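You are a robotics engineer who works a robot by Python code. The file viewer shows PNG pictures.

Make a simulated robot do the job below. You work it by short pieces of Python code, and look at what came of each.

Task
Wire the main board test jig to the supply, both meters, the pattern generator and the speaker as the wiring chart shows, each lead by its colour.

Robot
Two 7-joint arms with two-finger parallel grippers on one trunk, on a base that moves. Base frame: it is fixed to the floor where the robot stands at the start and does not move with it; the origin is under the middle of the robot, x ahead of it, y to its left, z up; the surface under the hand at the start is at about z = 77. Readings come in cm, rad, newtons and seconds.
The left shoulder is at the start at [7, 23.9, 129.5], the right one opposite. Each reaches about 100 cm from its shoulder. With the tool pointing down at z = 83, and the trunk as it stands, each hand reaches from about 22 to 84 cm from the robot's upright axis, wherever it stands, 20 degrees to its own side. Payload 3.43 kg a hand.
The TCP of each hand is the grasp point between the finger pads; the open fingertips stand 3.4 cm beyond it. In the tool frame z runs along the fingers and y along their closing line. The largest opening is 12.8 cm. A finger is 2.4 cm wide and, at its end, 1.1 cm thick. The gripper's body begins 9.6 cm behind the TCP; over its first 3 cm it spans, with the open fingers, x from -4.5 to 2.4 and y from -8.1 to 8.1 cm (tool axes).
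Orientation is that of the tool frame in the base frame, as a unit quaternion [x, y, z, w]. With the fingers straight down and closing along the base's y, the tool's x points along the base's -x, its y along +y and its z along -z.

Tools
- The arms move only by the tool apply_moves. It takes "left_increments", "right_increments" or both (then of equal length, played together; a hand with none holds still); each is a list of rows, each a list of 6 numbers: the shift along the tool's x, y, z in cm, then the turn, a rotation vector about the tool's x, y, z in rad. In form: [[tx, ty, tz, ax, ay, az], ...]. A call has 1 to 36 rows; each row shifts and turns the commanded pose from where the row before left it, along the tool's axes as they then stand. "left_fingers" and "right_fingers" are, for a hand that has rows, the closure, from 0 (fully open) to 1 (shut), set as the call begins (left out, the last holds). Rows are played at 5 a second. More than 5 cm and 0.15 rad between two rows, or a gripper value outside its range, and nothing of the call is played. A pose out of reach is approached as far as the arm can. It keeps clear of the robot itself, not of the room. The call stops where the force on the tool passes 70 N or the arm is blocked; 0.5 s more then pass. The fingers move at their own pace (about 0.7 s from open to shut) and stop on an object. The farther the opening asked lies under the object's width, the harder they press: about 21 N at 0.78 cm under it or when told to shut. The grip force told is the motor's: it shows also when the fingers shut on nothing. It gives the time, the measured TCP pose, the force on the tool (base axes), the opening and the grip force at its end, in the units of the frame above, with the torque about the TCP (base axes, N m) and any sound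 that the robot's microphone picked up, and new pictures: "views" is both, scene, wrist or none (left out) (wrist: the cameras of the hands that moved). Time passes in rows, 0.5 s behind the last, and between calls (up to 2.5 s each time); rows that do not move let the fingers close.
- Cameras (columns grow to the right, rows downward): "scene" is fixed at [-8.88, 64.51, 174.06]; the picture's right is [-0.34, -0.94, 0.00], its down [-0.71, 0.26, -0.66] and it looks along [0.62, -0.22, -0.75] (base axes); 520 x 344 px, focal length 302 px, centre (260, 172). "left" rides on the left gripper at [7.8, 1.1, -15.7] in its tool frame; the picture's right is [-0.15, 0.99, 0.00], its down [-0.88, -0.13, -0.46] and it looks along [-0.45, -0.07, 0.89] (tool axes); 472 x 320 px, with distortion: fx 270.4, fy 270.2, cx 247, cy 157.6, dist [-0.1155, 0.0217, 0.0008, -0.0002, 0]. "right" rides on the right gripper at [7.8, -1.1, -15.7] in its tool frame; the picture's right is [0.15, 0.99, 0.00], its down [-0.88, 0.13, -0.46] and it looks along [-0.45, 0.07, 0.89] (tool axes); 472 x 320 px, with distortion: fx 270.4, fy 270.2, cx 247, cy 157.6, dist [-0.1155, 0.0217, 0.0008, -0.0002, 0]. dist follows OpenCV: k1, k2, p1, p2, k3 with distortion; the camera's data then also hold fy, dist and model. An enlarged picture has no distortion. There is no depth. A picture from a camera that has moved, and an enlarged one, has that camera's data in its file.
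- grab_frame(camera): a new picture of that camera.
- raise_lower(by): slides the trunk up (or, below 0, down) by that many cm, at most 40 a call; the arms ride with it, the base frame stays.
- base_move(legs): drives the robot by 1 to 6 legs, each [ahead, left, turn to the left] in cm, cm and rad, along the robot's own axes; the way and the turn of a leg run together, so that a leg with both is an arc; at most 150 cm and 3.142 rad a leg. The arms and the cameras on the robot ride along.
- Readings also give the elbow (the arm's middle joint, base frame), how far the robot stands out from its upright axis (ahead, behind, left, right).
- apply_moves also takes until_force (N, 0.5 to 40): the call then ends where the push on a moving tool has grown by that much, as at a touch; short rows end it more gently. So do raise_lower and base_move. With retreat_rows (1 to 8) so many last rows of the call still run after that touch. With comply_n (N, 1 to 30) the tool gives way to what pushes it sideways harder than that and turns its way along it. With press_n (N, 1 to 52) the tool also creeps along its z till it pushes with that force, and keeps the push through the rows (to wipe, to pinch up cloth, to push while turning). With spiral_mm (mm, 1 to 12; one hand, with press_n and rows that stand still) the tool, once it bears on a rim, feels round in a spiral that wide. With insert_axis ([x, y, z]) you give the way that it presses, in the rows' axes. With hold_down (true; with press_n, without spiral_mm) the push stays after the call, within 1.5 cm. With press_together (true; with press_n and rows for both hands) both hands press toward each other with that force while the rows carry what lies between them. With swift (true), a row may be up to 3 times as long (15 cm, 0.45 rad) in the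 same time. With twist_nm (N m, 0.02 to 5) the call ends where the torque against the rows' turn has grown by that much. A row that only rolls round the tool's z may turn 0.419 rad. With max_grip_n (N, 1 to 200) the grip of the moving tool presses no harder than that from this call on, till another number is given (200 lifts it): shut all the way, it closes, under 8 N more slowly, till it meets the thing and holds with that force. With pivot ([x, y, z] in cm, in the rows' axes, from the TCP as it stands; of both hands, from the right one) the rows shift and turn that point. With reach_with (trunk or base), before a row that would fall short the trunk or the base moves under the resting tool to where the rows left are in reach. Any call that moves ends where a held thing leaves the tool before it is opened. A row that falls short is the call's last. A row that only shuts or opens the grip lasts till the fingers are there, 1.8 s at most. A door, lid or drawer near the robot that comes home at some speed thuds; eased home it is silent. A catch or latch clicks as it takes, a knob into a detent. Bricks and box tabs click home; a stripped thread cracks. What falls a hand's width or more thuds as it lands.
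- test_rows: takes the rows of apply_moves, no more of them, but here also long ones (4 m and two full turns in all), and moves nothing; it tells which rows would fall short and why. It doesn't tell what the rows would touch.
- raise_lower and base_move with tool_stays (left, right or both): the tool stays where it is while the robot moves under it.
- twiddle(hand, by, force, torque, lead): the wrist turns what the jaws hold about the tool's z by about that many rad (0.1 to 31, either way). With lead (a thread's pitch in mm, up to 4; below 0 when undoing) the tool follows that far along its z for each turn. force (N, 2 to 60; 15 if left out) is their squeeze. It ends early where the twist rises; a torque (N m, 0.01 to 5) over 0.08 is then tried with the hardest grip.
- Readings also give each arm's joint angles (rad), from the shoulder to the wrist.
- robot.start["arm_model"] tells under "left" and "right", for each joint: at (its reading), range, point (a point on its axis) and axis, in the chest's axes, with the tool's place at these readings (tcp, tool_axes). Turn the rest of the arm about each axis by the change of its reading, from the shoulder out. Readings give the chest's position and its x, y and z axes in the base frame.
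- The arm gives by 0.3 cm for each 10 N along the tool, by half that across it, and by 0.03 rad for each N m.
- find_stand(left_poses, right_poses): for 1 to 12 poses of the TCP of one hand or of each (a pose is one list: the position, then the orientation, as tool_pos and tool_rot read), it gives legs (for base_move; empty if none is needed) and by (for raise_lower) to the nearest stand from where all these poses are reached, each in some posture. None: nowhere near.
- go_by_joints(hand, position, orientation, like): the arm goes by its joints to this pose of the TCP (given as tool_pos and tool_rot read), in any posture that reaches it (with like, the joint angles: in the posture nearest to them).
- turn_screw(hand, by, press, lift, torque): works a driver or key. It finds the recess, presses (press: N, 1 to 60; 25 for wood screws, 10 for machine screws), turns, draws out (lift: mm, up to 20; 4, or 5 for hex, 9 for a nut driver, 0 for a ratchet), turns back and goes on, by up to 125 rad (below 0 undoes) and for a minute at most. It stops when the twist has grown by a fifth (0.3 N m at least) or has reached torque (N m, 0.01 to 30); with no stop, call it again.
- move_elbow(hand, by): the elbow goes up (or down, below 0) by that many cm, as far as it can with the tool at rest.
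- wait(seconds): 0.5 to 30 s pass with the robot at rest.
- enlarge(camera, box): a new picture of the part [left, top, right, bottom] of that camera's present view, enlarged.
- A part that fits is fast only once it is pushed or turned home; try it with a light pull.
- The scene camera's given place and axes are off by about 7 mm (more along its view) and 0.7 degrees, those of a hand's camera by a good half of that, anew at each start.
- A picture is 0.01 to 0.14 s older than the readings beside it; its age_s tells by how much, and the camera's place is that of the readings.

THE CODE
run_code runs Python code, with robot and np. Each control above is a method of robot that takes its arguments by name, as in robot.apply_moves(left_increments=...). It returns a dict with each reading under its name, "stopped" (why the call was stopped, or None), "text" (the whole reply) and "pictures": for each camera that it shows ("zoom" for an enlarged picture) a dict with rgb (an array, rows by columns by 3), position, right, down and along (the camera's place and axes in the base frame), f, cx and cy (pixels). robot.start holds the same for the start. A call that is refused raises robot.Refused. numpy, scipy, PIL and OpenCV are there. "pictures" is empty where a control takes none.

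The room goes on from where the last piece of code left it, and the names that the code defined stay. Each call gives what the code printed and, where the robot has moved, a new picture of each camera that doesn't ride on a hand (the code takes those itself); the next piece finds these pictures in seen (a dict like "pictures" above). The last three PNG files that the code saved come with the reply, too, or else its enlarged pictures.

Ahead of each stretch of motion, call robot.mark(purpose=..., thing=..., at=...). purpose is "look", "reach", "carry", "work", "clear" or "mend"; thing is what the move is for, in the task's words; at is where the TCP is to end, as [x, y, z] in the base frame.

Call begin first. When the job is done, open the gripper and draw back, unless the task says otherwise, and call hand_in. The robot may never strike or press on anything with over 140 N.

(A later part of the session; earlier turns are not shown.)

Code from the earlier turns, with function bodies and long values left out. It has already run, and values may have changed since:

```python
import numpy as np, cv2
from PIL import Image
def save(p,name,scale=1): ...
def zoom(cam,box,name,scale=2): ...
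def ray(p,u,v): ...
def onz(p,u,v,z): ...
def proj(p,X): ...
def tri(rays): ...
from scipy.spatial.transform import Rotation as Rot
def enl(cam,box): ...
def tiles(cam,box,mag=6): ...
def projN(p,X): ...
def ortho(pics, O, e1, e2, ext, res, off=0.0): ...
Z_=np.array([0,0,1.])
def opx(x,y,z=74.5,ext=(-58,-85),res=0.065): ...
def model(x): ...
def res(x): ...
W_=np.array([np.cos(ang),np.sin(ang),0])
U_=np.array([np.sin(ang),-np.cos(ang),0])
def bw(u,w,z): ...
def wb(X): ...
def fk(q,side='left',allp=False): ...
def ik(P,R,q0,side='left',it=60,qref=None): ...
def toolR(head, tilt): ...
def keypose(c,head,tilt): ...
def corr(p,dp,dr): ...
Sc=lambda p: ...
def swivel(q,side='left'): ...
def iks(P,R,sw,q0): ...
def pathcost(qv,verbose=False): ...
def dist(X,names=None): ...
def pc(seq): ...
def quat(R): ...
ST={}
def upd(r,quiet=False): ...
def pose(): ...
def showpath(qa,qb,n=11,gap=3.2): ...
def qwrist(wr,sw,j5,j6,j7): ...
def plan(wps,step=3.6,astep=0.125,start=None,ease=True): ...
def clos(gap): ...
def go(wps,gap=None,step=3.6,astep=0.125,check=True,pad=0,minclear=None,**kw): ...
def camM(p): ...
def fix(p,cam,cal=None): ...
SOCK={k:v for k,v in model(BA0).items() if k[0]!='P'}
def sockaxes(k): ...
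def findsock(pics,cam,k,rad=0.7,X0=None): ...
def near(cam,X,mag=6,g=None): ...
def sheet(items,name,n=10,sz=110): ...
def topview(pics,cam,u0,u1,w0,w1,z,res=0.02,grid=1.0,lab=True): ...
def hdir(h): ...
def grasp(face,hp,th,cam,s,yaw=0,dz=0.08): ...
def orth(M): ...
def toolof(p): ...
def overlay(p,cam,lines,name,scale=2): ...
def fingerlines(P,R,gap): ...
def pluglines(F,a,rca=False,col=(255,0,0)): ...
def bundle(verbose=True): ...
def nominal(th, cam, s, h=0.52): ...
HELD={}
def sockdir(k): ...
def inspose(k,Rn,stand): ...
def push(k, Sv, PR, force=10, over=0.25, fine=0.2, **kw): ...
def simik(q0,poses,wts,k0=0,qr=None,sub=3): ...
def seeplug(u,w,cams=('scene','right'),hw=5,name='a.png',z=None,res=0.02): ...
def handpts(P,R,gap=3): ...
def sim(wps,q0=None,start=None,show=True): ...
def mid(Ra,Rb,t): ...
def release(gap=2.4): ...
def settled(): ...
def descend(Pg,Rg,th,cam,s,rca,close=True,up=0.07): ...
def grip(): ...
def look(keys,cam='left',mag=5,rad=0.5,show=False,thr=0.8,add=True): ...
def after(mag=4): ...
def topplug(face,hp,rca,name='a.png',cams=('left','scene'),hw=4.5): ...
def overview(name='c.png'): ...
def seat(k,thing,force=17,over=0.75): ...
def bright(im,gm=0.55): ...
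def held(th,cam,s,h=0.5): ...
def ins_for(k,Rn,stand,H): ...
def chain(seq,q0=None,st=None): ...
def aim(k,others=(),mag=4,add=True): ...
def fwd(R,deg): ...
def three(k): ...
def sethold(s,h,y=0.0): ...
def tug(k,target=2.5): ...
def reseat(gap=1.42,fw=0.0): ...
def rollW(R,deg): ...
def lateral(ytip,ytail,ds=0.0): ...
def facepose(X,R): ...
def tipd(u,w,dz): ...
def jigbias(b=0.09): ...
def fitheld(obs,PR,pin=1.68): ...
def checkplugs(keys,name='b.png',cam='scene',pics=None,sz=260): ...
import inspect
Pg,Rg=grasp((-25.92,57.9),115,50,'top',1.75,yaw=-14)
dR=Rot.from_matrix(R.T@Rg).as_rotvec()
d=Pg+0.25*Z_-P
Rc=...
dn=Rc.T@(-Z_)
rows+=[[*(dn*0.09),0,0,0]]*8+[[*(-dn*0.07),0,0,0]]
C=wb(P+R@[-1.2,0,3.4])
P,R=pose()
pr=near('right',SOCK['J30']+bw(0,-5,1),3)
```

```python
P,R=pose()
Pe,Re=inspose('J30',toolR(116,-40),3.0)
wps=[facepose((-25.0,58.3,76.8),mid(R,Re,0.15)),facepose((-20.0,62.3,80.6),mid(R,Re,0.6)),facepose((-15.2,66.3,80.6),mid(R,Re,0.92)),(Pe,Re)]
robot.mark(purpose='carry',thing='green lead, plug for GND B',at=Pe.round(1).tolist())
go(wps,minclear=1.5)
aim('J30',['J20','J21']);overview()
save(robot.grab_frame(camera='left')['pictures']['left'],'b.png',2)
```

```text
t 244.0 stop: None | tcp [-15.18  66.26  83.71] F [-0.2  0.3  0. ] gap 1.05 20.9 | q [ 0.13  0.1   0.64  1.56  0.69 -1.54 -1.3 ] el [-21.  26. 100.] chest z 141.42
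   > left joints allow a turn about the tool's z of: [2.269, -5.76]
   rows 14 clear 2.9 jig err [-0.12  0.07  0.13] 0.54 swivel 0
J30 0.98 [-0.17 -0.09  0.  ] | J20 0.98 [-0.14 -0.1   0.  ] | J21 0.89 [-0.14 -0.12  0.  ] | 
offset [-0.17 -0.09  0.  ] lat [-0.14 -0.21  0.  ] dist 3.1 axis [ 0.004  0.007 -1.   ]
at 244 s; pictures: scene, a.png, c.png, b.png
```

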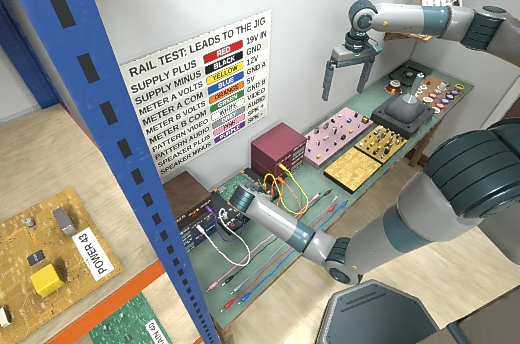

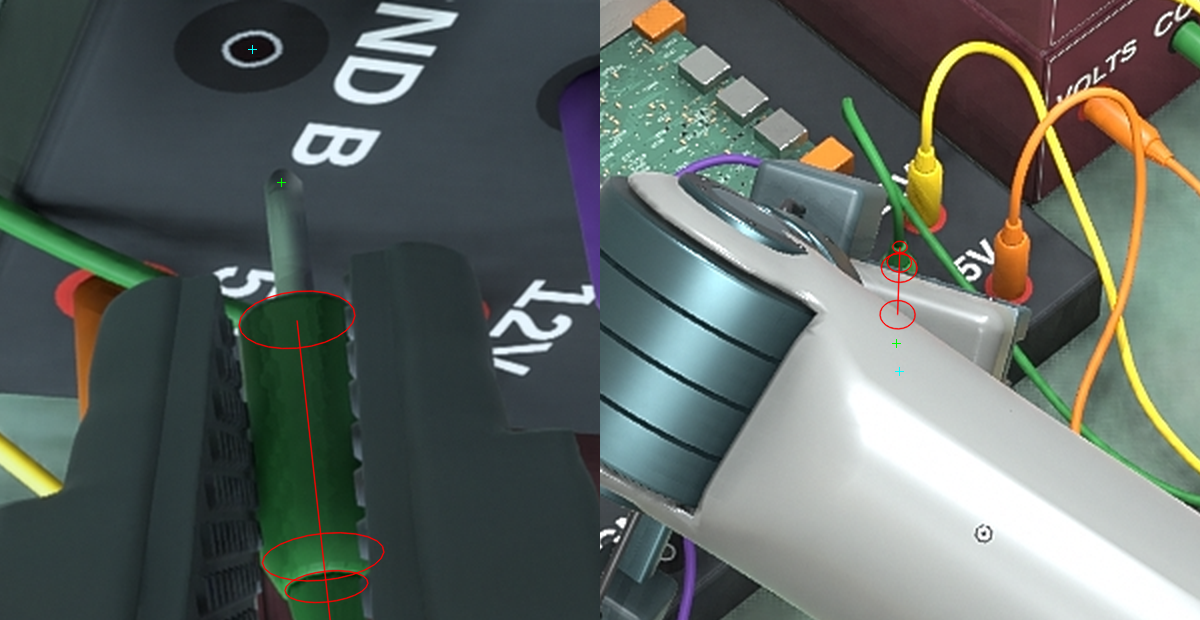

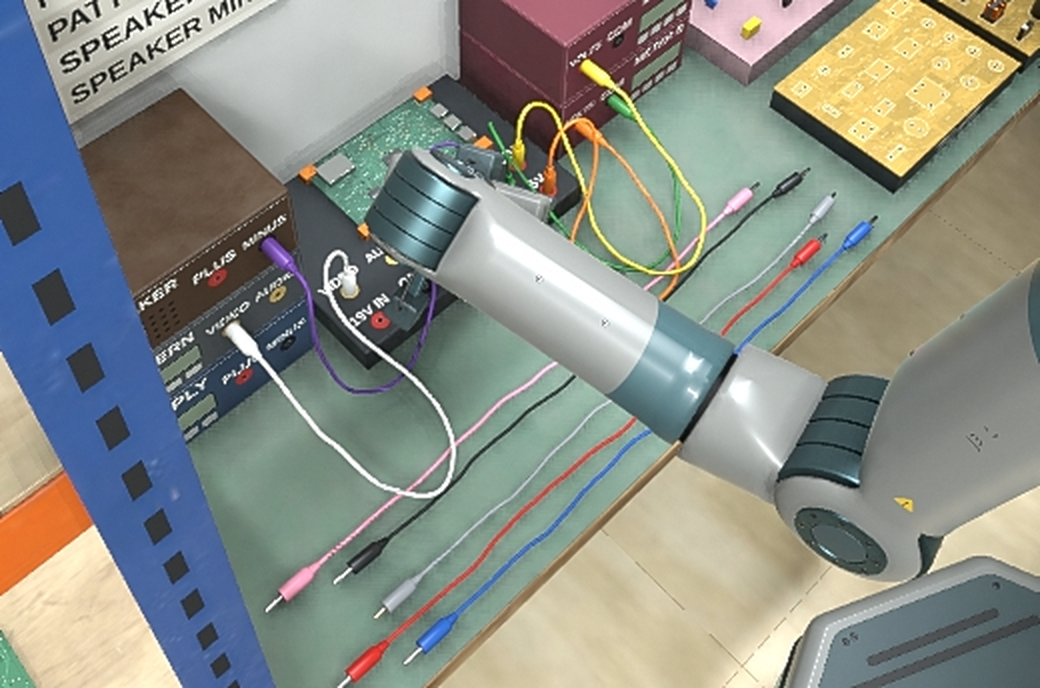

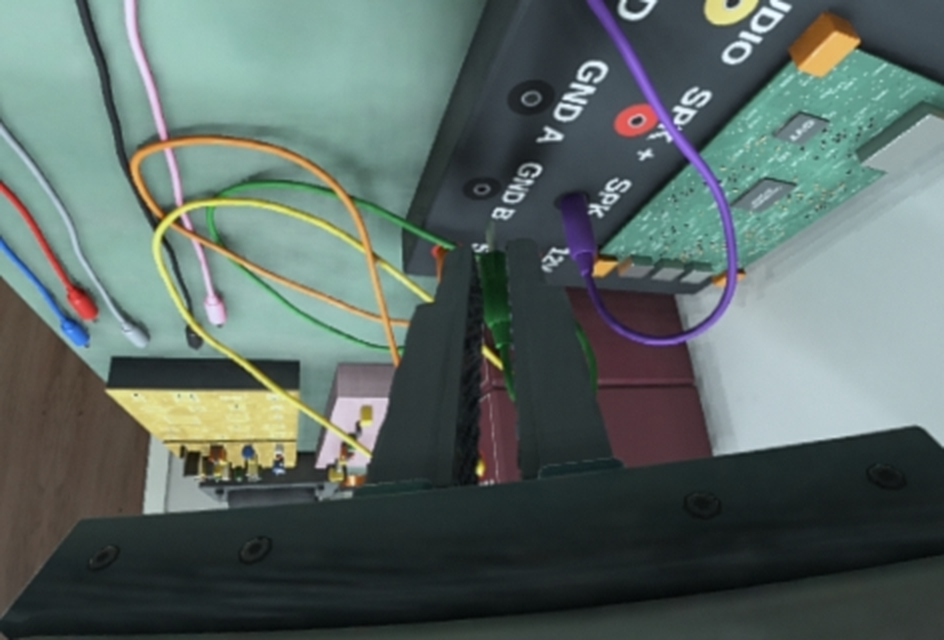

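```python
lateral(0.025,0.0);jigbias(0.1)
ok=seat('J30','green lead into GND B',force=22,over=0.75)
```

```text
lateral [-0.04 -0.18  0.  ] to go 3.2
t 247.6 stop: None | tcp [-15.23  66.13  80.26] F [ 1.7 -1.9 15.1] gap 1.05 21.4 | q [ 0.13  0.1   0.65  1.45  0.7  -1.46 -1.38] el [-21.  26. 100.] chest z 141.5
   > left joints allow a turn about the tool's z of: [2.094, -5.76]
   > heard: snap
left to go -0.16 lat [ 0.03 -0.05  0.  ] torque [ 0.062 -0.423 -0.04 ]
tug: pull 8.3 moved -0.17 []
SEATED
at 249 s; pictures: scene, a.png
```

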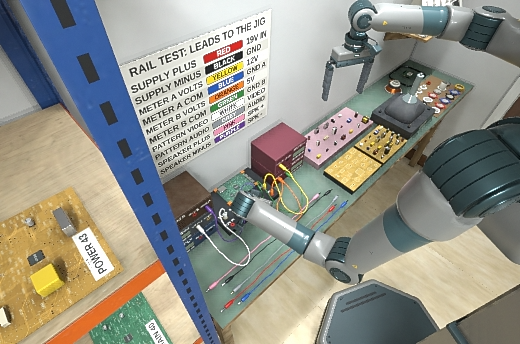

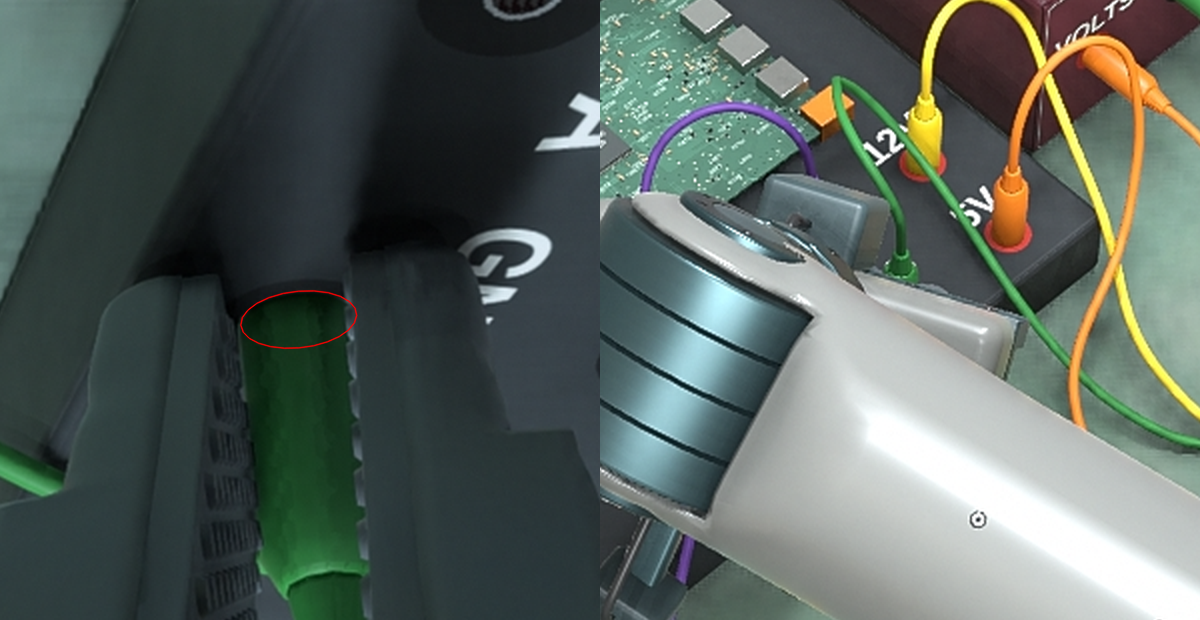

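```python
P,R=pose()
Pn=P-6*R[:,2]+bw(0,-2.0,0)
robot.mark(purpose='clear',thing='green lead',at=Pn.round(1).tolist())
release()
go([(P-2*R[:,2],R),(Pn,R)])
overview()
save(robot.grab_frame(camera='left')['pictures']['left'],'a.png',2)
pr=near('right',bw(-8,58,76),2.2);save(pr,'b.png',2)
print(wb(fix(pr,'right')['position']),wb(fix(seen['scene'],'scene')['position']))
```

```text
t 251.7 stop: None | tcp [-18.81  62.45  84.93] F [-0.4 -0.8 -0.1] gap 2.45 0.1 | q [ 0.04  0.12  0.69  1.68  0.76 -1.6  -1.29] el [-24.  23.  99.] chest z 141.49
   > left joints allow a turn about the tool's z of: [2.269, -5.934]
   rows 3 clear 1.3 jig err [-0.25 -0.08 -0.09] 0.43 swivel 5
[ 19.109  55.223 132.397] [-63.222  17.746 175.622]
at 252 s; pictures: scene, c.png, a.png, b.png
```

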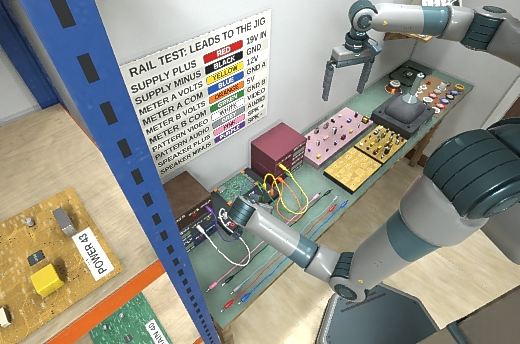

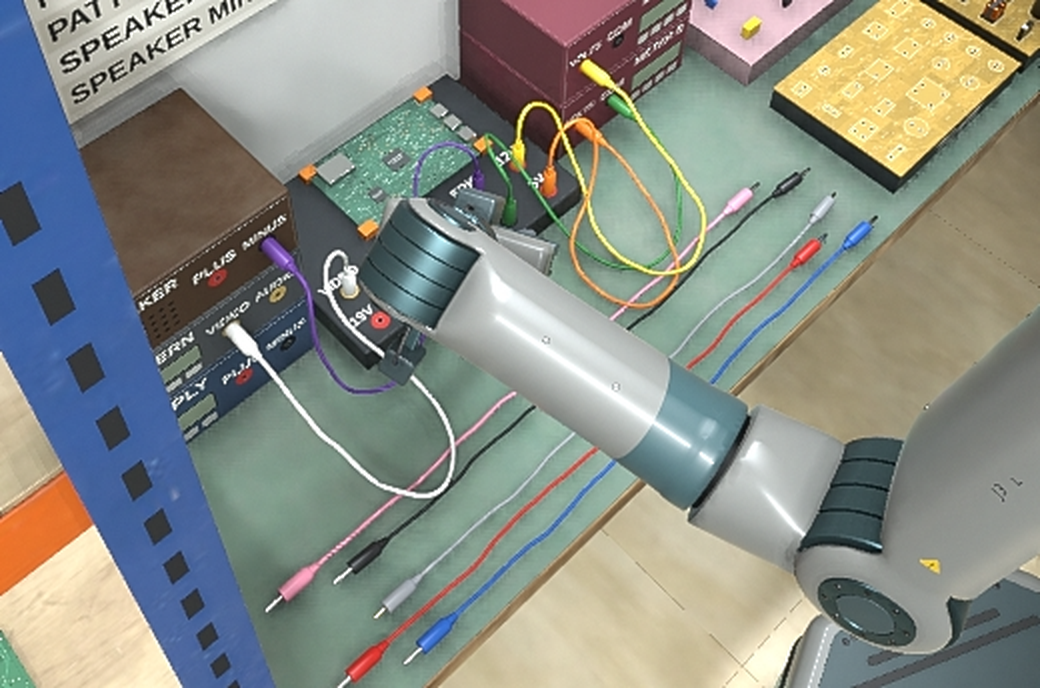

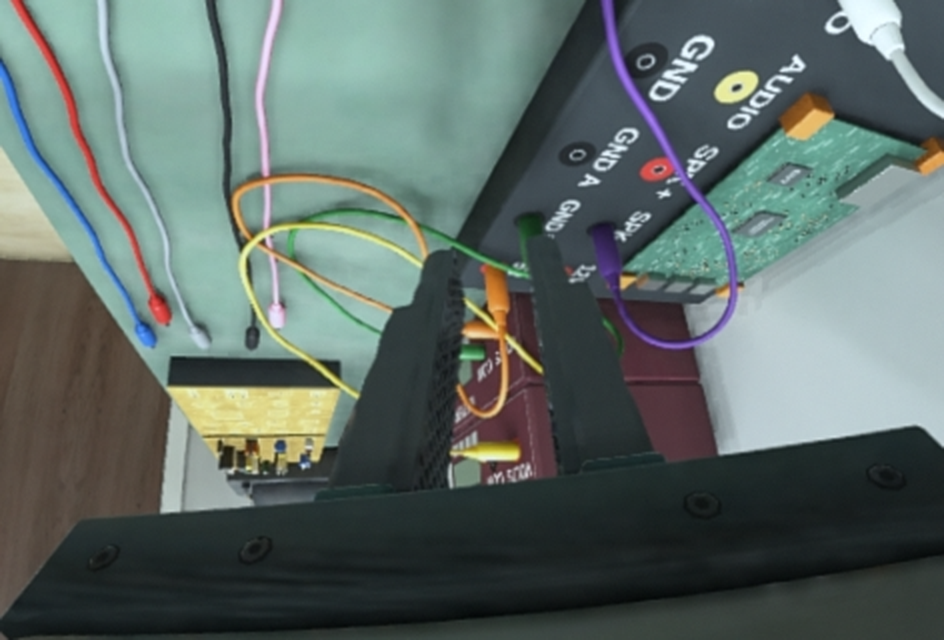

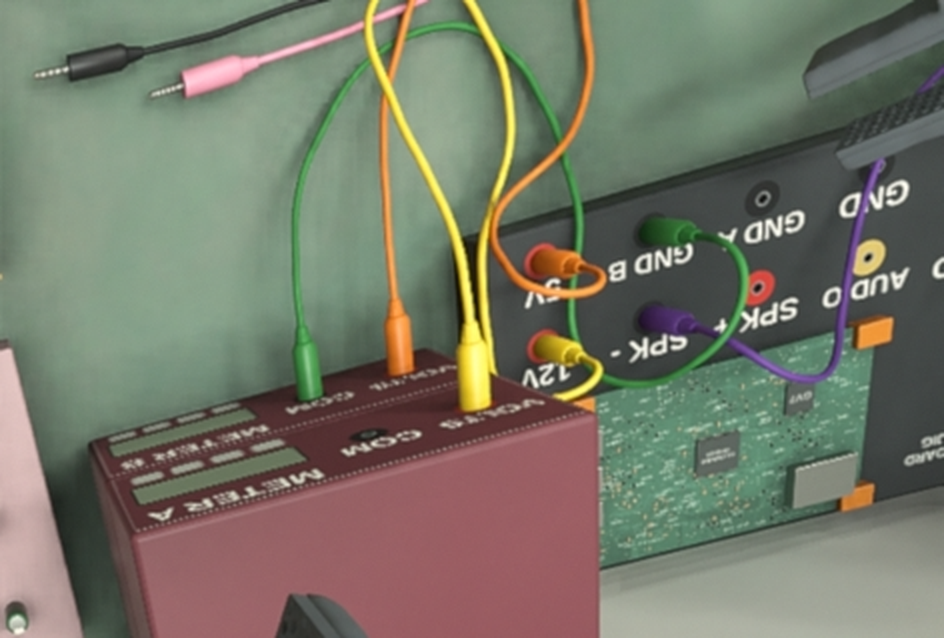

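```python
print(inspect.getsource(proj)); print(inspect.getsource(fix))
HS={'purple':((128,145),90,50),'orange':((5,17),120,90),'yellow':((20,34),120,110),'green':((58,80),120,40),'pink':((155,175),40,150),'red':((175,4),140,70),'blue':((102,118),140,70)}
def cmask(rgb,col):
    h=cv2.cvtColor(rgb,cv2.COLOR_RGB2HSV).astype(int)
    if col=='white': return (h[...,1]<35)&(h[...,2]>205)
    (a,b),s,v=HS[col];hh=(h[...,0]>=a)&(h[...,0]<=b) if a<b else (h[...,0]>=a)|(h[...,0]<=b)
    return hh&(h[...,1]>=s)&(h[...,2]>=v)
def carve(views,col,box,res=0.2,tol=0.12):
    G=np.stack(np.meshgrid(*[np.arange(a,b,res) for a,b in box],indexing='ij'),-1).reshape(-1,3)
    X=G[:,:1]*U_+G[:,1:2]*W_+G[:,2:]*Z_;ok=np.ones(len(G),bool)
    for p,cam in views:
        m=cmask(p['rgb'],col);D=cv2.distanceTransform((~m).astype(np.uint8),cv2.DIST_L2,3);q=fix(p,cam);idx=np.where(ok)[0]
        uv=proj(q,X[idx]);dep=(X[idx]-q['position'])@q['along'];H,W=m.shape
        ins=(uv[:,0]>=0)&(uv[:,0]<W-1)&(uv[:,1]>=0)&(uv[:,1]<H-1)&(dep>1)
        d=np.full(len(idx),9.0);d[ins]=D[np.round(uv[ins,1]).astype(int),np.round(uv[ins,0]).astype(int)]*dep[ins]/q['f']
        ok[idx[d>tol]]=False
    return G[ok]
def slices(G,ax=1,step=1.0):
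    from scipy.cluster.hierarchy import fclusterdata
    for v in np.arange(np.floor(G[:,ax].min()),G[:,ax].max()+step,step):
        g=G[np.abs(G[:,ax]-v)<0.15]
        if len(g)<2: continue
        c=fclusterdata(g,0.6,'distance');print(v,[g[c==i].mean(0).round(1).tolist() for i in np.unique(c) if (c==i).sum()>1])
gl=robot.grab_frame(camera='left')['pictures']['left'];pr=near('right',bw(-20,68,79),3)
G=carve([(gl,'left'),(pr,'right')],'purple',[(-30,-10),(60,80),(74.2,90)]);slices(G)
topplug((13.02,52.93),270,False,'a.png',cams=('right','scene'))
```

```text
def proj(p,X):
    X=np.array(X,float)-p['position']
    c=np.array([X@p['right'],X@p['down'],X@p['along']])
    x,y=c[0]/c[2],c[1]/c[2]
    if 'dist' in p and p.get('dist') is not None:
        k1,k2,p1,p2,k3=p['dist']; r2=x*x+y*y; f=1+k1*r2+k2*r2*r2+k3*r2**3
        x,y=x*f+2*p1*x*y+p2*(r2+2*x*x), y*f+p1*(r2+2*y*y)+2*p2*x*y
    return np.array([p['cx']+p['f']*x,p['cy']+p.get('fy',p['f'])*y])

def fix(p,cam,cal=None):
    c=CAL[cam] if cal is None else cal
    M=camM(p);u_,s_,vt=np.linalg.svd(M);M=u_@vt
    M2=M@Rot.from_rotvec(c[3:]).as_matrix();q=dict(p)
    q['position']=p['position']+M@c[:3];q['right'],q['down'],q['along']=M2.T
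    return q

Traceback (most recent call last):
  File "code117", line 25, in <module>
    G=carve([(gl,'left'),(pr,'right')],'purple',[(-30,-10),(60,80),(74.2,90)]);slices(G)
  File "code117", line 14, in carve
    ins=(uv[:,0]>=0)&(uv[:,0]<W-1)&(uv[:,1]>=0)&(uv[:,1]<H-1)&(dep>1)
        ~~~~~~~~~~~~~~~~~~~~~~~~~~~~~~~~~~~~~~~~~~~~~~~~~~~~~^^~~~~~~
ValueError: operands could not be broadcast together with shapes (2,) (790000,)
at 252 s; pictures: 736_zoom.png
```

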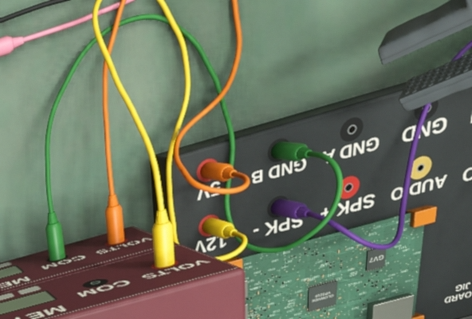

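```python
def carve(views,col,box,res=0.2,tol=0.12):
    G=np.stack(np.meshgrid(*[np.arange(a,b,res) for a,b in box],indexing='ij'),-1).reshape(-1,3)
    X=G[:,:1]*U_+G[:,1:2]*W_+G[:,2:]*Z_;ok=np.ones(len(G),bool)
    for p,cam in views:
        m=cmask(p['rgb'],col);D=cv2.distanceTransform((~m).astype(np.uint8),cv2.DIST_L2,3);q=fix(p,cam);idx=np.where(ok)[0]
        uv=proj(q,X[idx]).T;dep=(X[idx]-q['position'])@q['along'];H,W=m.shape
        ins=(uv[:,0]>=0)&(uv[:,0]<W-1)&(uv[:,1]>=0)&(uv[:,1]<H-1)&(dep>1)
        d=np.full(len(idx),9.0);d[ins]=D[np.round(uv[ins,1]).astype(int),np.round(uv[ins,0]).astype(int)]*dep[ins]/q['f']
        ok[idx[d>tol]]=False
    return G[ok]
G=carve([(gl,'left'),(pr,'right')],'purple',[(-30,-10),(60,80),(74.2,90)]);slices(G)
topplug((13.02,52.93),270,False,'a.png',cams=('right','scene'))
```

```text
67.0 [[-19.0, 67.0, 82.1], [-22.6, 67.0, 77.7]]
68.0 [[-22.0, 68.0, 78.2], [-17.9, 68.0, 83.1]]
69.0 [[-21.3, 69.0, 78.7], [-17.0, 69.0, 84.2]]
70.0 [[-20.7, 70.0, 79.3], [-16.6, 70.0, 84.6]]
71.0 [[-20.2, 71.0, 79.8], [-16.4, 71.0, 84.8], [-12.9, 71.0, 78.4]]
72.0 [[-19.9, 72.0, 80.3], [-16.4, 72.0, 84.7], [-13.2, 72.0, 82.8], [-12.8, 72.0, 78.3]]
73.0 [[-19.3, 73.0, 80.9], [-16.6, 73.0, 84.4], [-14.0, 73.0, 83.7]]
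74.0 [[-16.7, 74.0, 83.4], [-17.2, 74.0, 76.7], [-17.1, 74.0, 75.3]]
75.0 [[-17.1, 75.0, 82.1], [-17.5, 75.0, 79.5], [-17.3, 75.0, 80.9]]
at 252 s; pictures: a.png
```

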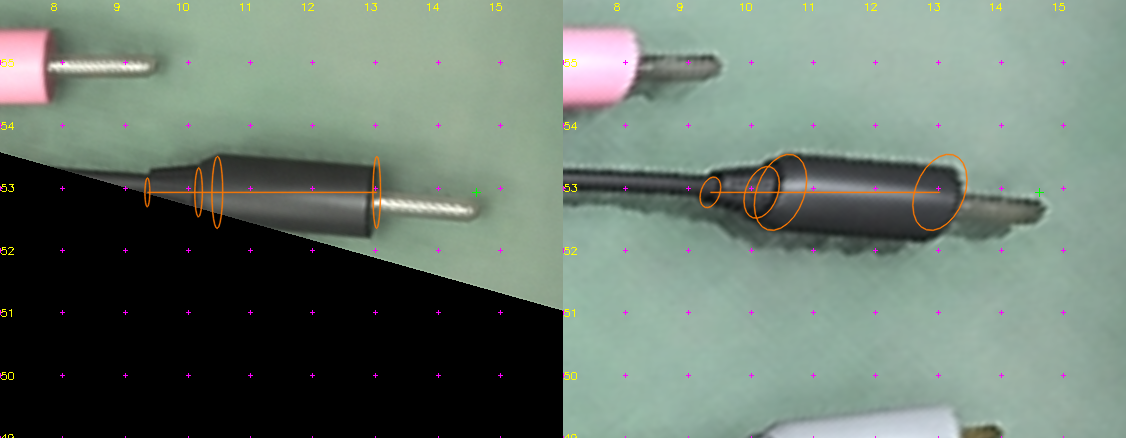

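```python
Pg,Rg=grasp((13.02,52.76),266,50,'top',1.8)
P,R=pose()
wps=[(bw(-15,56,89),toolR(150,-20)),(bw(-2,50.5,87.5),toolR(215,20)),(Pg+bw(-2.5,-0.5,5),toolR(258,44)),(Pg+2*Z_,Rg)]
q,st=sim(wps)
H=held(50,'top',1.8,0.53)
Pe,Re=ins_for('J10',toolR(210,-40),3.0,H)
def fp(X,R,H): return bw(*X)-R@H['F'],R
w2=[fp((11.5,52.3,78),mid(Rg,toolR(262,-40),0.2),H),fp((2,50.5,81),toolR(255,-10),H),fp((-12,53,81),toolR(235,-35),H),fp((-23,60,81),toolR(215,-40),H),(Pe,Re)]
q2,_=sim(w2,q,(Pg,Rg))
```

```text
sim rows 26 q [ 0.58 -0.52  1.38  1.46 -0.08 -1.77  0.82] sw [4, -11, -28, -42, -57, -74] -74 limit margin -0.13 j 2 |j6|min 1.61 forearm-rack 24.7 other 17.5 hand 4.9 jig
sim rows 20 q [ 0.16 -0.33  0.72  1.78 -0.51 -0.99  0.23] sw [-74, -74, -74, -70, -42] -31 limit margin -0.45 j 2 |j6|min 0.96 forearm-rack 41.8 other 17.7 hand 3.0 jig
at 252 s; pictures: none, as the robot has not moved
```

```python
q0=np.array(ST['left_joint angles']);P,R=pose()
for sw in (0,20,35,50):
    qh,c=iks(Pg+2*Z_,Rg,sw,np.array([0.3,0.0,0.5,1.4,0.3,-1.4,1.2]));print(sw,qh.round(2),round(c,5),'elbow',wb(fk(qh,allp=True)[2][3]).round(0))
    q2,_=sim(w2,qh,(Pg,Rg))
for sw in (35,50,60):
    q1,c=iks(P,R,sw,q0);print('start sw',sw,q1.round(2),wb(fk(q1,allp=True)[2][3]).round(0))
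    q,st=sim(wps,q1);sim(w2,q,(Pg,Rg))
```

```text
0 [ 0.06  0.01  0.16  1.46  0.87 -1.4   1.67] 0.0 elbow [-17.  22.  99.]
sim rows 20 q [ 0.11  0.74 -0.62  1.78 -0.04 -1.45  1.65] sw [0, 3, 11, 29, 58] 65 limit margin -0.03 j 6 |j6|min 1.39 forearm-rack 15.4 other 17.7 hand 3.0 jig
20 [ 0.06  0.22 -0.12  1.46  1.06 -1.18  1.82] 0.0 elbow [-25.  25. 100.]
sim rows 20 q [ 0.29  0.87 -0.95  1.78  0.07 -1.45  1.87] sw [20, 22, 28, 45, 74] 80 limit margin -0.02 j 6 |j6|min 1.19 forearm-rack 12.4 other 17.7 hand 3.0 jig
35 [ 0.1   0.37 -0.35  1.46  1.2  -1.01  1.91] 0.0 elbow [-29.  28. 102.]
sim rows 20 q [ 0.45  0.92 -1.18  1.78  0.13 -1.43  2.01] sw [35, 36, 40, 56, 84] 89 limit margin 0.01 j 6 |j6|min 1.02 forearm-rack 12.4 other 17.7 hand 3.0 jig
50 [ 0.17  0.5  -0.59  1.46  1.33 -0.82  1.98] 0.0 elbow [-33.  32. 104.]
sim rows 20 q [ 0.61  0.95 -1.42  1.78  0.19 -1.41  2.13] sw [50, 49, 52, 66, 92] 97 limit margin 0.06 j 6 |j6|min 0.84 forearm-rack 13.0 other 17.7 hand 3.0 jig
start sw 35 [-0.12  0.42  0.33  1.65  1.03 -1.27 -1.03] [-36.  22. 103.]
sim rows 26 q [ 0.36 -0.44  0.99  1.46  0.22 -1.75  1.09] sw [34, 18, 0, -18, -36, -53] -53 limit margin -0.19 j 6 |j6|min 1.28 forearm-rack 22.1 other 17.5 hand 4.9 jig
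sim rows 20 q [-0.02 -0.01  0.3   1.78 -0.44 -1.2   0.69] sw [-53, -52, -48, -37, -10] -1 limit margin -0.21 j 2 |j6|min 1.2 forearm-rack 39.8 other 17.7 hand 3.0 jig
start sw 50 [-0.17  0.58  0.15  1.65  1.14 -1.08 -0.92] [-42.  23. 106.]
sim rows 26 q [ 0.26 -0.36  0.78  1.46  0.38 -1.71  1.24] sw [49, 32, 12, -6, -24, -41] -41 limit margin -0.18 j 6 |j6|min 1.1 forearm-rack 18.5 other 17.5 hand 4.9 jig
sim rows 20 q [-0.06  0.2   0.07  1.78 -0.35 -1.31  0.95] sw [-41, -39, -32, -18, 9] 17 limit margin -0.06 j 2 |j6|min 1.31 forearm-rack 33.8 other 17.7 hand 3.0 jig
start sw 60 [-0.18  0.7   0.03  1.65  1.21 -0.95 -0.85] [-45.  25. 109.]
sim rows 26 q [ 0.19 -0.3   0.64  1.46  0.49 -1.66  1.34] sw [59, 41, 21, 2, -16, -33] -33 limit margin -0.16 j 6 |j6|min 0.97 forearm-rack 15.5 other 17.5 hand 4.9 jig
sim rows 20 q [-0.06  0.34 -0.08  1.78 -0.28 -1.36  1.12] sw [-33, -30, -22, -6, 21] 29 limit margin 0.05 j 2 |j6|min 1.36 forearm-rack 28.9 other 17.7 hand 3.0 jig
at 252 s; pictures: none, as the robot has not moved
```

```python
def jpath(q0,q1,n=8):
    for t in np.linspace(0,1,n+1):
        q=q0+(q1-q0)*t;P_,R_,pts=fk(q,allp=True);hp=wb(handpts(P_,R_,2.4))
        print(round(t,2),'tcp',wb(P_).round(1),'tip',wb(P_+3.4*R_[:,2]).round(1),'body low',hp[4:][hp[4:,2].argmin()].round(1),'cam',wb(P_+R_@[7.8,1.1,-15.7]).round(0),'clear',dist(handpts(P_,R_,2.4),['lstack','meters','wall','rack','jig']))
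Pt,Rt=bw(8.0,50.5,87),toolR(264,47)
qt,c=iks(Pt,Rt,-18,np.array([0.1,-0.15,0.4,1.46,0.68,-1.55,1.5]));print(qt.round(2),c)
jpath(q0,qt)
qq,_=sim([(Pg+2*Z_,Rg),(Pg,Rg)],qt,(Pt,Rt));q2,_=sim(w2,qq,(Pg,Rg))
```

```text
[ 0.07 -0.2   0.39  1.78  0.62 -1.79  1.64] 7.399787498798162e-27
Traceback (most recent call last):
  File "code122", line 7, in <module>
    jpath(q0,qt)
    ~~~~~^^^^^^^
  File "code122", line 3, in jpath
    q=q0+(q1-q0)*t;P_,R_,pts=fk(q,allp=True);hp=wb(handpts(P_,R_,2.4))
                   ^^^^^^^^^
ValueError: too many values to unpack (expected 3)
at 252 s; pictures: none, as the robot has not moved
```

```python
def jpath(q0,q1,n=8):
    for t in np.linspace(0,1,n+1):
        q=q0+(q1-q0)*t;P_,R_=fk(q)[:2];hp=wb(handpts(P_,R_,2.4));c=dist(handpts(P_,R_,2.4),['lstack','meters','wall','rack','jig'])
        print(round(t,2),'tcp',wb(P_).round(1),'tip',wb(P_+3.4*R_[:,2]).round(1),'body low',hp[4:][hp[4:,2].argmin()].round(1),'cam',wb(P_+R_@[7.8,1.1,-15.7]).round(0),'clear',round(c[0],1),c[1])
jpath(q0,qt)
qq,_=sim([(Pg+2*Z_,Rg),(Pg,Rg)],qt,(Pt,Rt));q2,_=sim(w2,qq,(Pg,Rg))
ps=near('scene',bw(-4,60,78),3);pr=near('right',bw(-2,60,78),2.5)
for col in('orange','yellow'):
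    G=carve([(gl,'left'),(pr,'right'),(ps,'scene')],col,[(-12,6),(50,76),(74.2,90)],tol=0.25);print(col);slices(G,step=2)
```

```text
0.0 tcp [-18.9  62.   85.3] tip [-16.9  63.   82.7] body low [-33.3  54.4  89.8] cam [-34.  56.  92.] clear 4.7 jig
0.12 tcp [-15.4  60.7  84.8] tip [-13.3  61.5  82.2] body low [-26.5  61.7  88.8] cam [-29.  53.  92.] clear 4.7 jig
0.25 tcp [-11.8  59.4  84.5] tip [-9.7 60.  81.9] body low [-23.3  58.6  87.4] cam [-25.  50.  92.] clear 5.2 jig
0.38 tcp [-8.4 58.  84.4] tip [-6.1 58.5 81.9] body low [-19.7  55.3  86.9] cam [-20.  48.  94.] clear 6.4 jig
0.5 tcp [-4.9 56.6 84.5] tip [-2.7 56.9 82. ] body low [-16.5  57.2  87.1] cam [-15.  47.  96.] clear 8.5 jig
0.62 tcp [-1.6 55.1 84.9] tip [ 0.8 55.3 82.4] body low [-13.2  53.8  87. ] cam [-10.  47.  98.] clear 11.1 jig
0.75 tcp [ 1.7 53.6 85.4] tip [ 4.1 53.6 83. ] body low [-9.5 50.5 87.7] cam [ -6.  47. 100.] clear 10.9 meters
0.88 tcp [ 4.9 52.1 86.1] tip [ 7.3 51.9 83.7] body low [-5.3 52.8 89.3] cam [ -2.  48. 102.] clear 11.2 meters
1.0 tcp [ 8.  50.5 87. ] tip [10.5 50.2 84.7] body low [-2.3 50.1 90.2] cam [  2.  50. 103.] clear 12.6 meters
sim rows 4 q [ 0.13 -0.17  0.44  1.39  0.66 -1.52  1.45] sw [-18, -19, -19, -19] -19 limit margin 0.2 j 2 |j6|min 1.52 forearm-rack 46.6 other 17.6 hand 8.1 jig
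sim rows 20 q [-0.02  0.53 -0.3   1.78 -0.18 -1.42  1.36] sw [-19, -16, -7, 10, 38] 46 limit margin 0.03 j 6 |j6|min 1.42 forearm-rack 21.9 other 17.7 hand 3.0 jig
orange
57.0 [[-10.9, 57.0, 74.4]]
59.0 [[-11.0, 59.0, 74.7]]
61.0 [[-10.5, 61.0, 75.2]]
67.0 [[-7.0, 67.0, 80.5]]
69.0 [[-4.3, 69.0, 83.0], [-0.1, 69.0, 77.7], [1.3, 69.0, 83.4]]
71.0 [[-0.2, 71.0, 85.9], [-0.1, 71.0, 77.1]]
yellow
57.0 [[-6.6, 57.0, 74.5], [-2.2, 57.0, 85.2]]
59.0 [[0.3, 59.0, 81.4]]
67.0 [[-0.1, 67.0, 86.2]]
69.0 [[-0.2, 69.0, 86.1], [-3.5, 69.0, 79.1]]
71.0 [[-2.9, 71.0, 80.7]]
at 252 s; pictures: 742_zoom.png, 744_zoom.png
```

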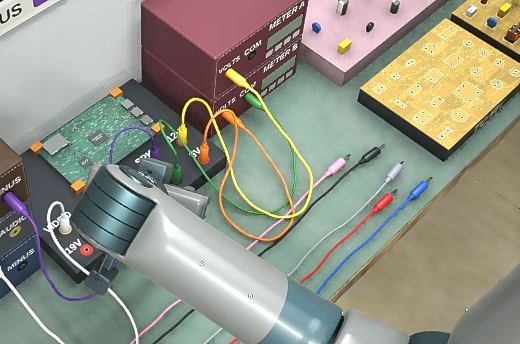

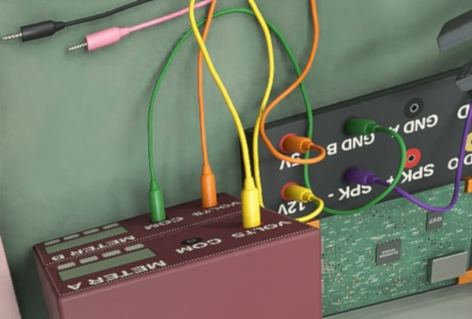

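```python
Pt,Rt=bw(9.0,49.8,88.3),toolR(264,47)
qt,c=iks(Pt,Rt,-20,qt);print(qt.round(2))
robot.mark(purpose='reach',thing='black lead, plug for GND',at=Pg.round(1).tolist())
r=upd(robot.go_by_joints(hand='left',position=Pt.tolist(),orientation=Rot.from_matrix(Rt).as_quat().tolist(),like=qt.tolist()))
if not r['stopped']:
    go([(Pg+bw(0,-0.5,4.5),Rg),(Pg+1.8*Z_,Rg)])
    topplug((13.02,52.76),266,False,'a.png');overview()
```

```text
[ 0.07 -0.23  0.39  1.82  0.59 -1.81  1.66]
t 256.9 stop: None | tcp [ 8.95 49.82 88.28] F [ 0.6  0.2 -0.1] gap 2.45 0.1 | q [ 0.02 -0.09  0.22  1.84  0.74 -1.7   1.81] el [-14.  19.  99.] chest z 141.53
t 258.4 stop: None | tcp [ 9.43 53.05 79.09] F [-0.4 -0.4 -0.4] gap 2.45 0.0 | q [ 0.07 -0.07  0.26  1.48  0.79 -1.47  1.6 ] el [-15.  21.  99.] chest z 141.53
   > left joints allow a turn about the tool's z of: [5.061, -0.698]
   rows 4 clear 9.1 jig err [0.04 0.04 0.11] 0.17 swivel -7
at 258 s; pictures: scene, a.png, c.png
```

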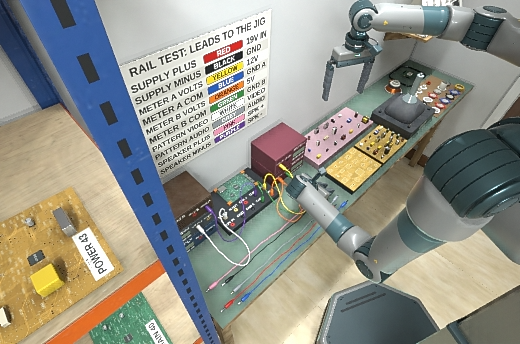

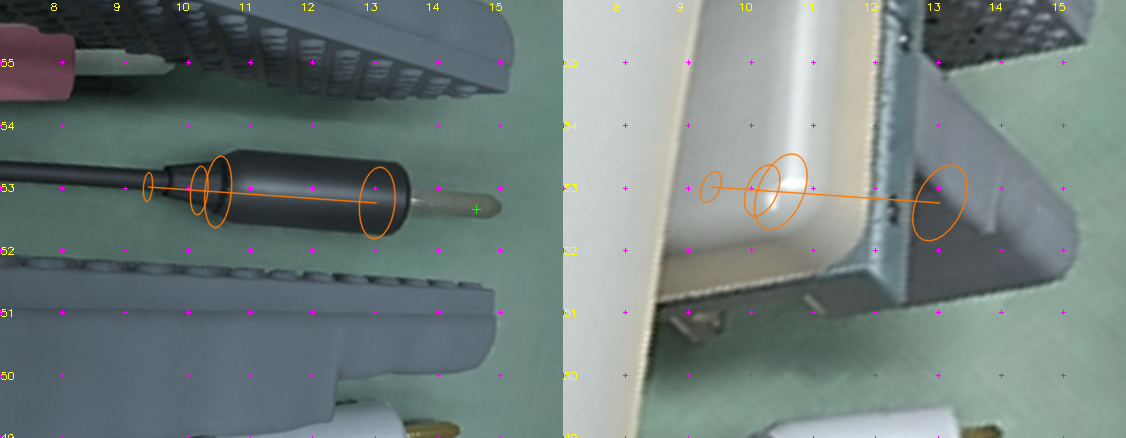

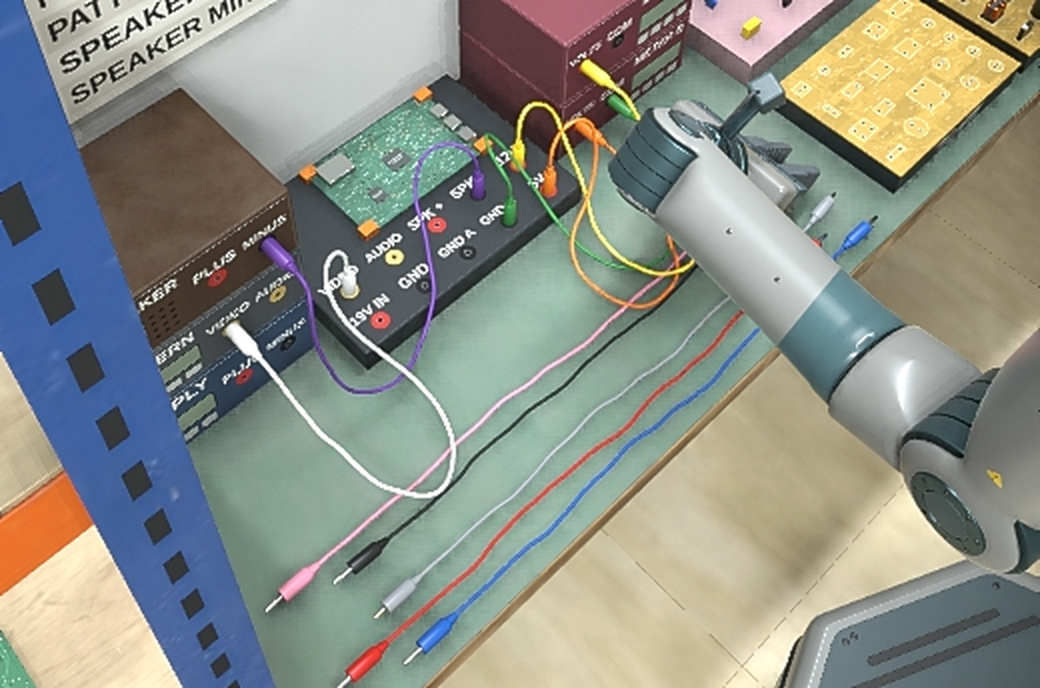

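```python
Pg,Rg=grasp((13.3,52.83),266,50,'top',1.8)
print(descend(Pg,Rg,50,'top',1.8,False))
```

```text
t 261.5 stop: None | tcp [ 9.47 53.21 77.22] F [-0.3 -0.9  0.4] gap 2.45 0.2 | q [ 0.08 -0.06  0.26  1.41  0.79 -1.43  1.56] el [-15.  21.  99.] chest z 141.53
   > left joints allow a turn about the tool's z of: [4.887, -0.698]
   > a touch in row 8; it went on from row 13
corner [11.39 52.96 74.14] err [-0.12 -0.    0.06]
gap 1.07 20.9 [0.1 0.8 0.2]
True
at 263 s; pictures: scene, a.png
```

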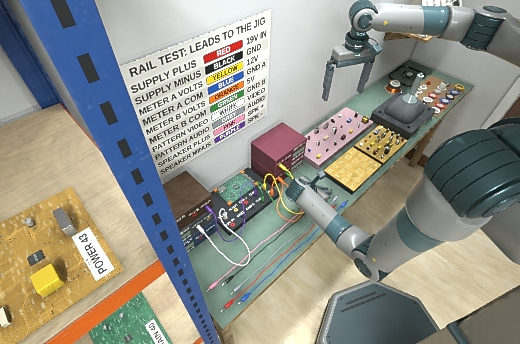

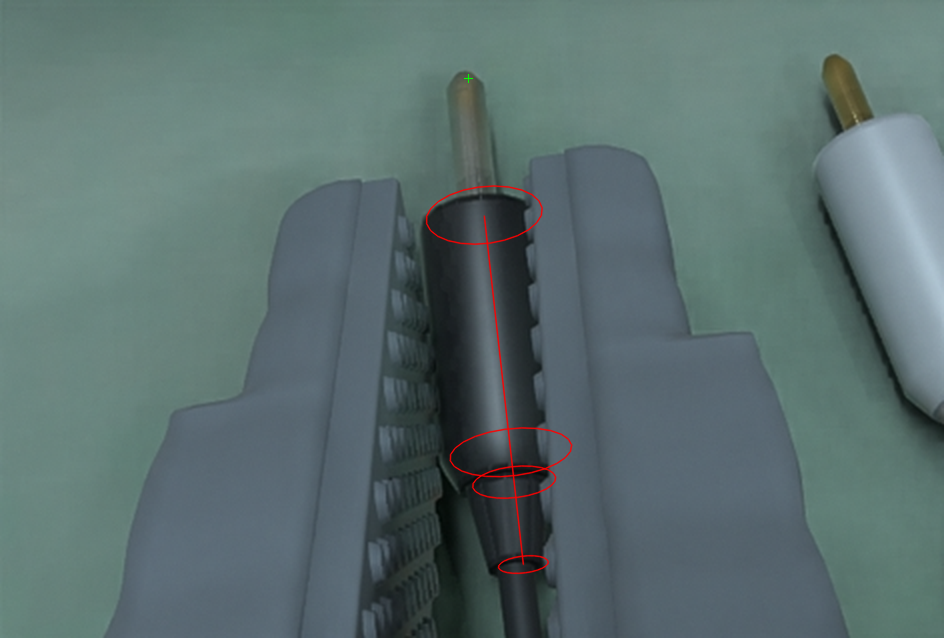

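```python
sethold(1.77,0.52,-0.05)
P,R=pose()
Pe,Re=inspose('J10',toolR(205,-40),3.0);Pe=Pe+bw(-0.8,0.4,0)
w2=[facepose((12.0,52.2,77.8),mid(R,toolR(262,-40),0.18)),facepose((3,50.8,80.5),fwd(toolR(255,-8),8)),facepose((-11,52.5,80.8),toolR(235,-35)),facepose((-22.5,59.5,80.8),toolR(212,-40)),(Pe,Re)]
q2,_=sim(w2);print(wb(Pe))
```

```text
sim rows 21 q [ 0.01  0.69 -0.46  1.79 -0.08 -1.36  1.47] sw [-7, -5, 1, 16, 43, 60] 60 limit margin 0.05 j 6 |j6|min 1.36 forearm-rack 16.5 other 17.5 hand 3.0 jig
[-22.875  65.286  83.63 ]
at 263 s; pictures: none, as the robot has not moved
```

```python
robot.mark(purpose='carry',thing='black lead, plug for GND',at=Pe.round(1).tolist())
go(w2,minclear=1.5)
aim('J10',['J00','J11','J20']);overview()
save(robot.grab_frame(camera='left')['pictures']['left'],'b.png',2)
```

```text
t 267.5 stop: None | tcp [-22.91  65.07  83.67] F [-0.4 -0.5 -0.1] gap 1.07 21.3 | q [-0.    0.7  -0.46  1.81 -0.08 -1.37  1.48] el [-42.  30. 108.] chest z 141.55
   > left joints allow a turn about the tool's z of: [5.76, -2.618]
   rows 21 clear 3.0 jig err [-0.03 -0.21  0.04] 0.27 swivel 60
J10 0.45 [-0.28 -0.44  0.  ] | J00 0.94 [-0.05  0.05  0.  ] | J11 0.87 [-0.05  0.05  0.  ] | J20 0.32 [-0.17  0.05  0.  ] | 
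offset [-0.05  0.05  0.  ] lat [ 0.84 -0.21  0.  ] dist 3.12 axis [-0.001 -0.004 -1.   ]
at 268 s; pictures: scene, a.png, c.png, b.png
```

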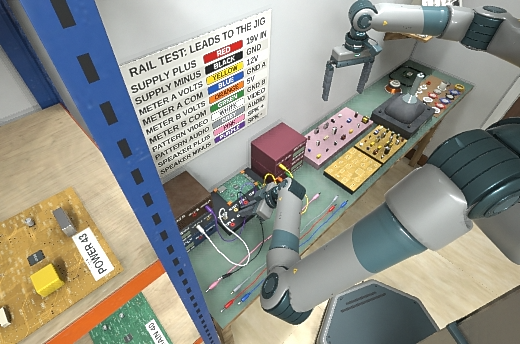

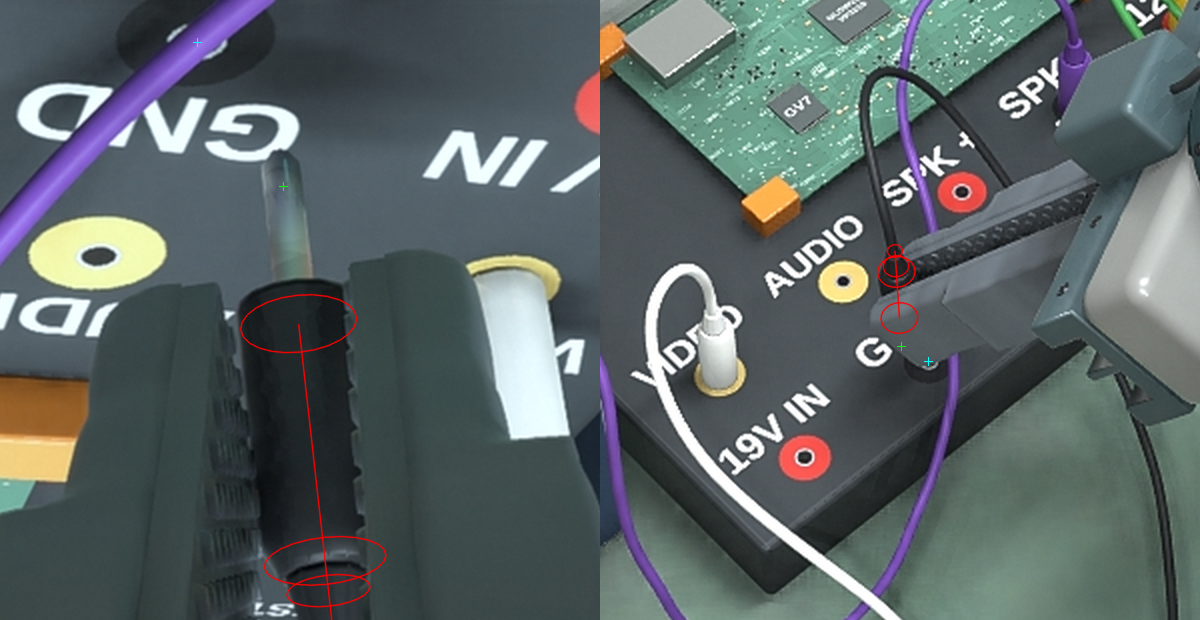

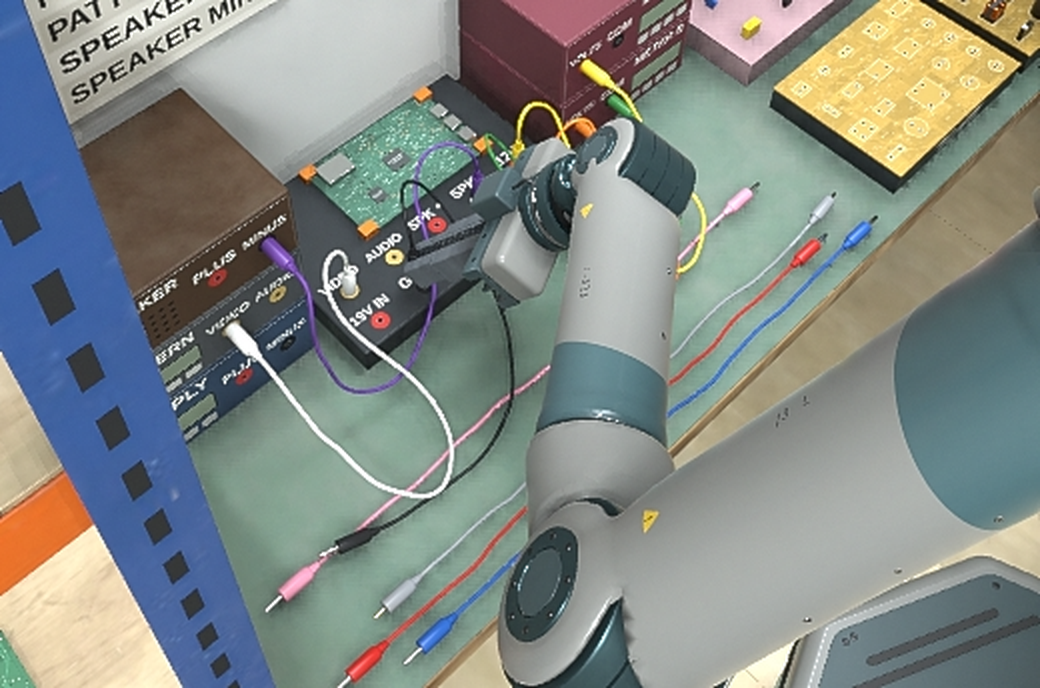

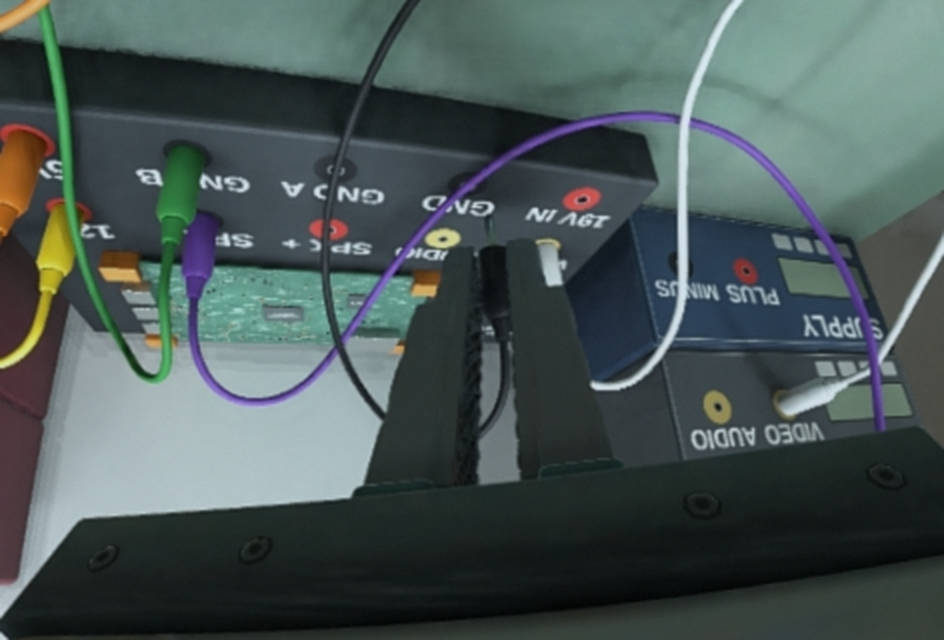

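```python
P,R=settled();F=P+R@HELD['F'];a=R@HELD['a']
pl=near('left',F,4);ps=near('scene',F+1.0*Z_,6);pr=near('right',F,6)
L=pluglines(F,a,False)
overlay(pl,'left',[],'a.png');q=dict(ps);q['rgb']=bright(ps['rgb'],0.7);i2=overlay(q,'scene',L,None,4);c=((proj(fix(ps,'scene'),F+Z_)+.5)*4).astype(int);print(c)
Image.fromarray(i2[c[1]-300:c[1]+300,c[0]-300:c[0]+300]).save('b.png')
if pr is not None: overlay(pr,'right',L,'c.png')
```

```text
[1034  684]
at 268 s; pictures: a.png, b.png
```

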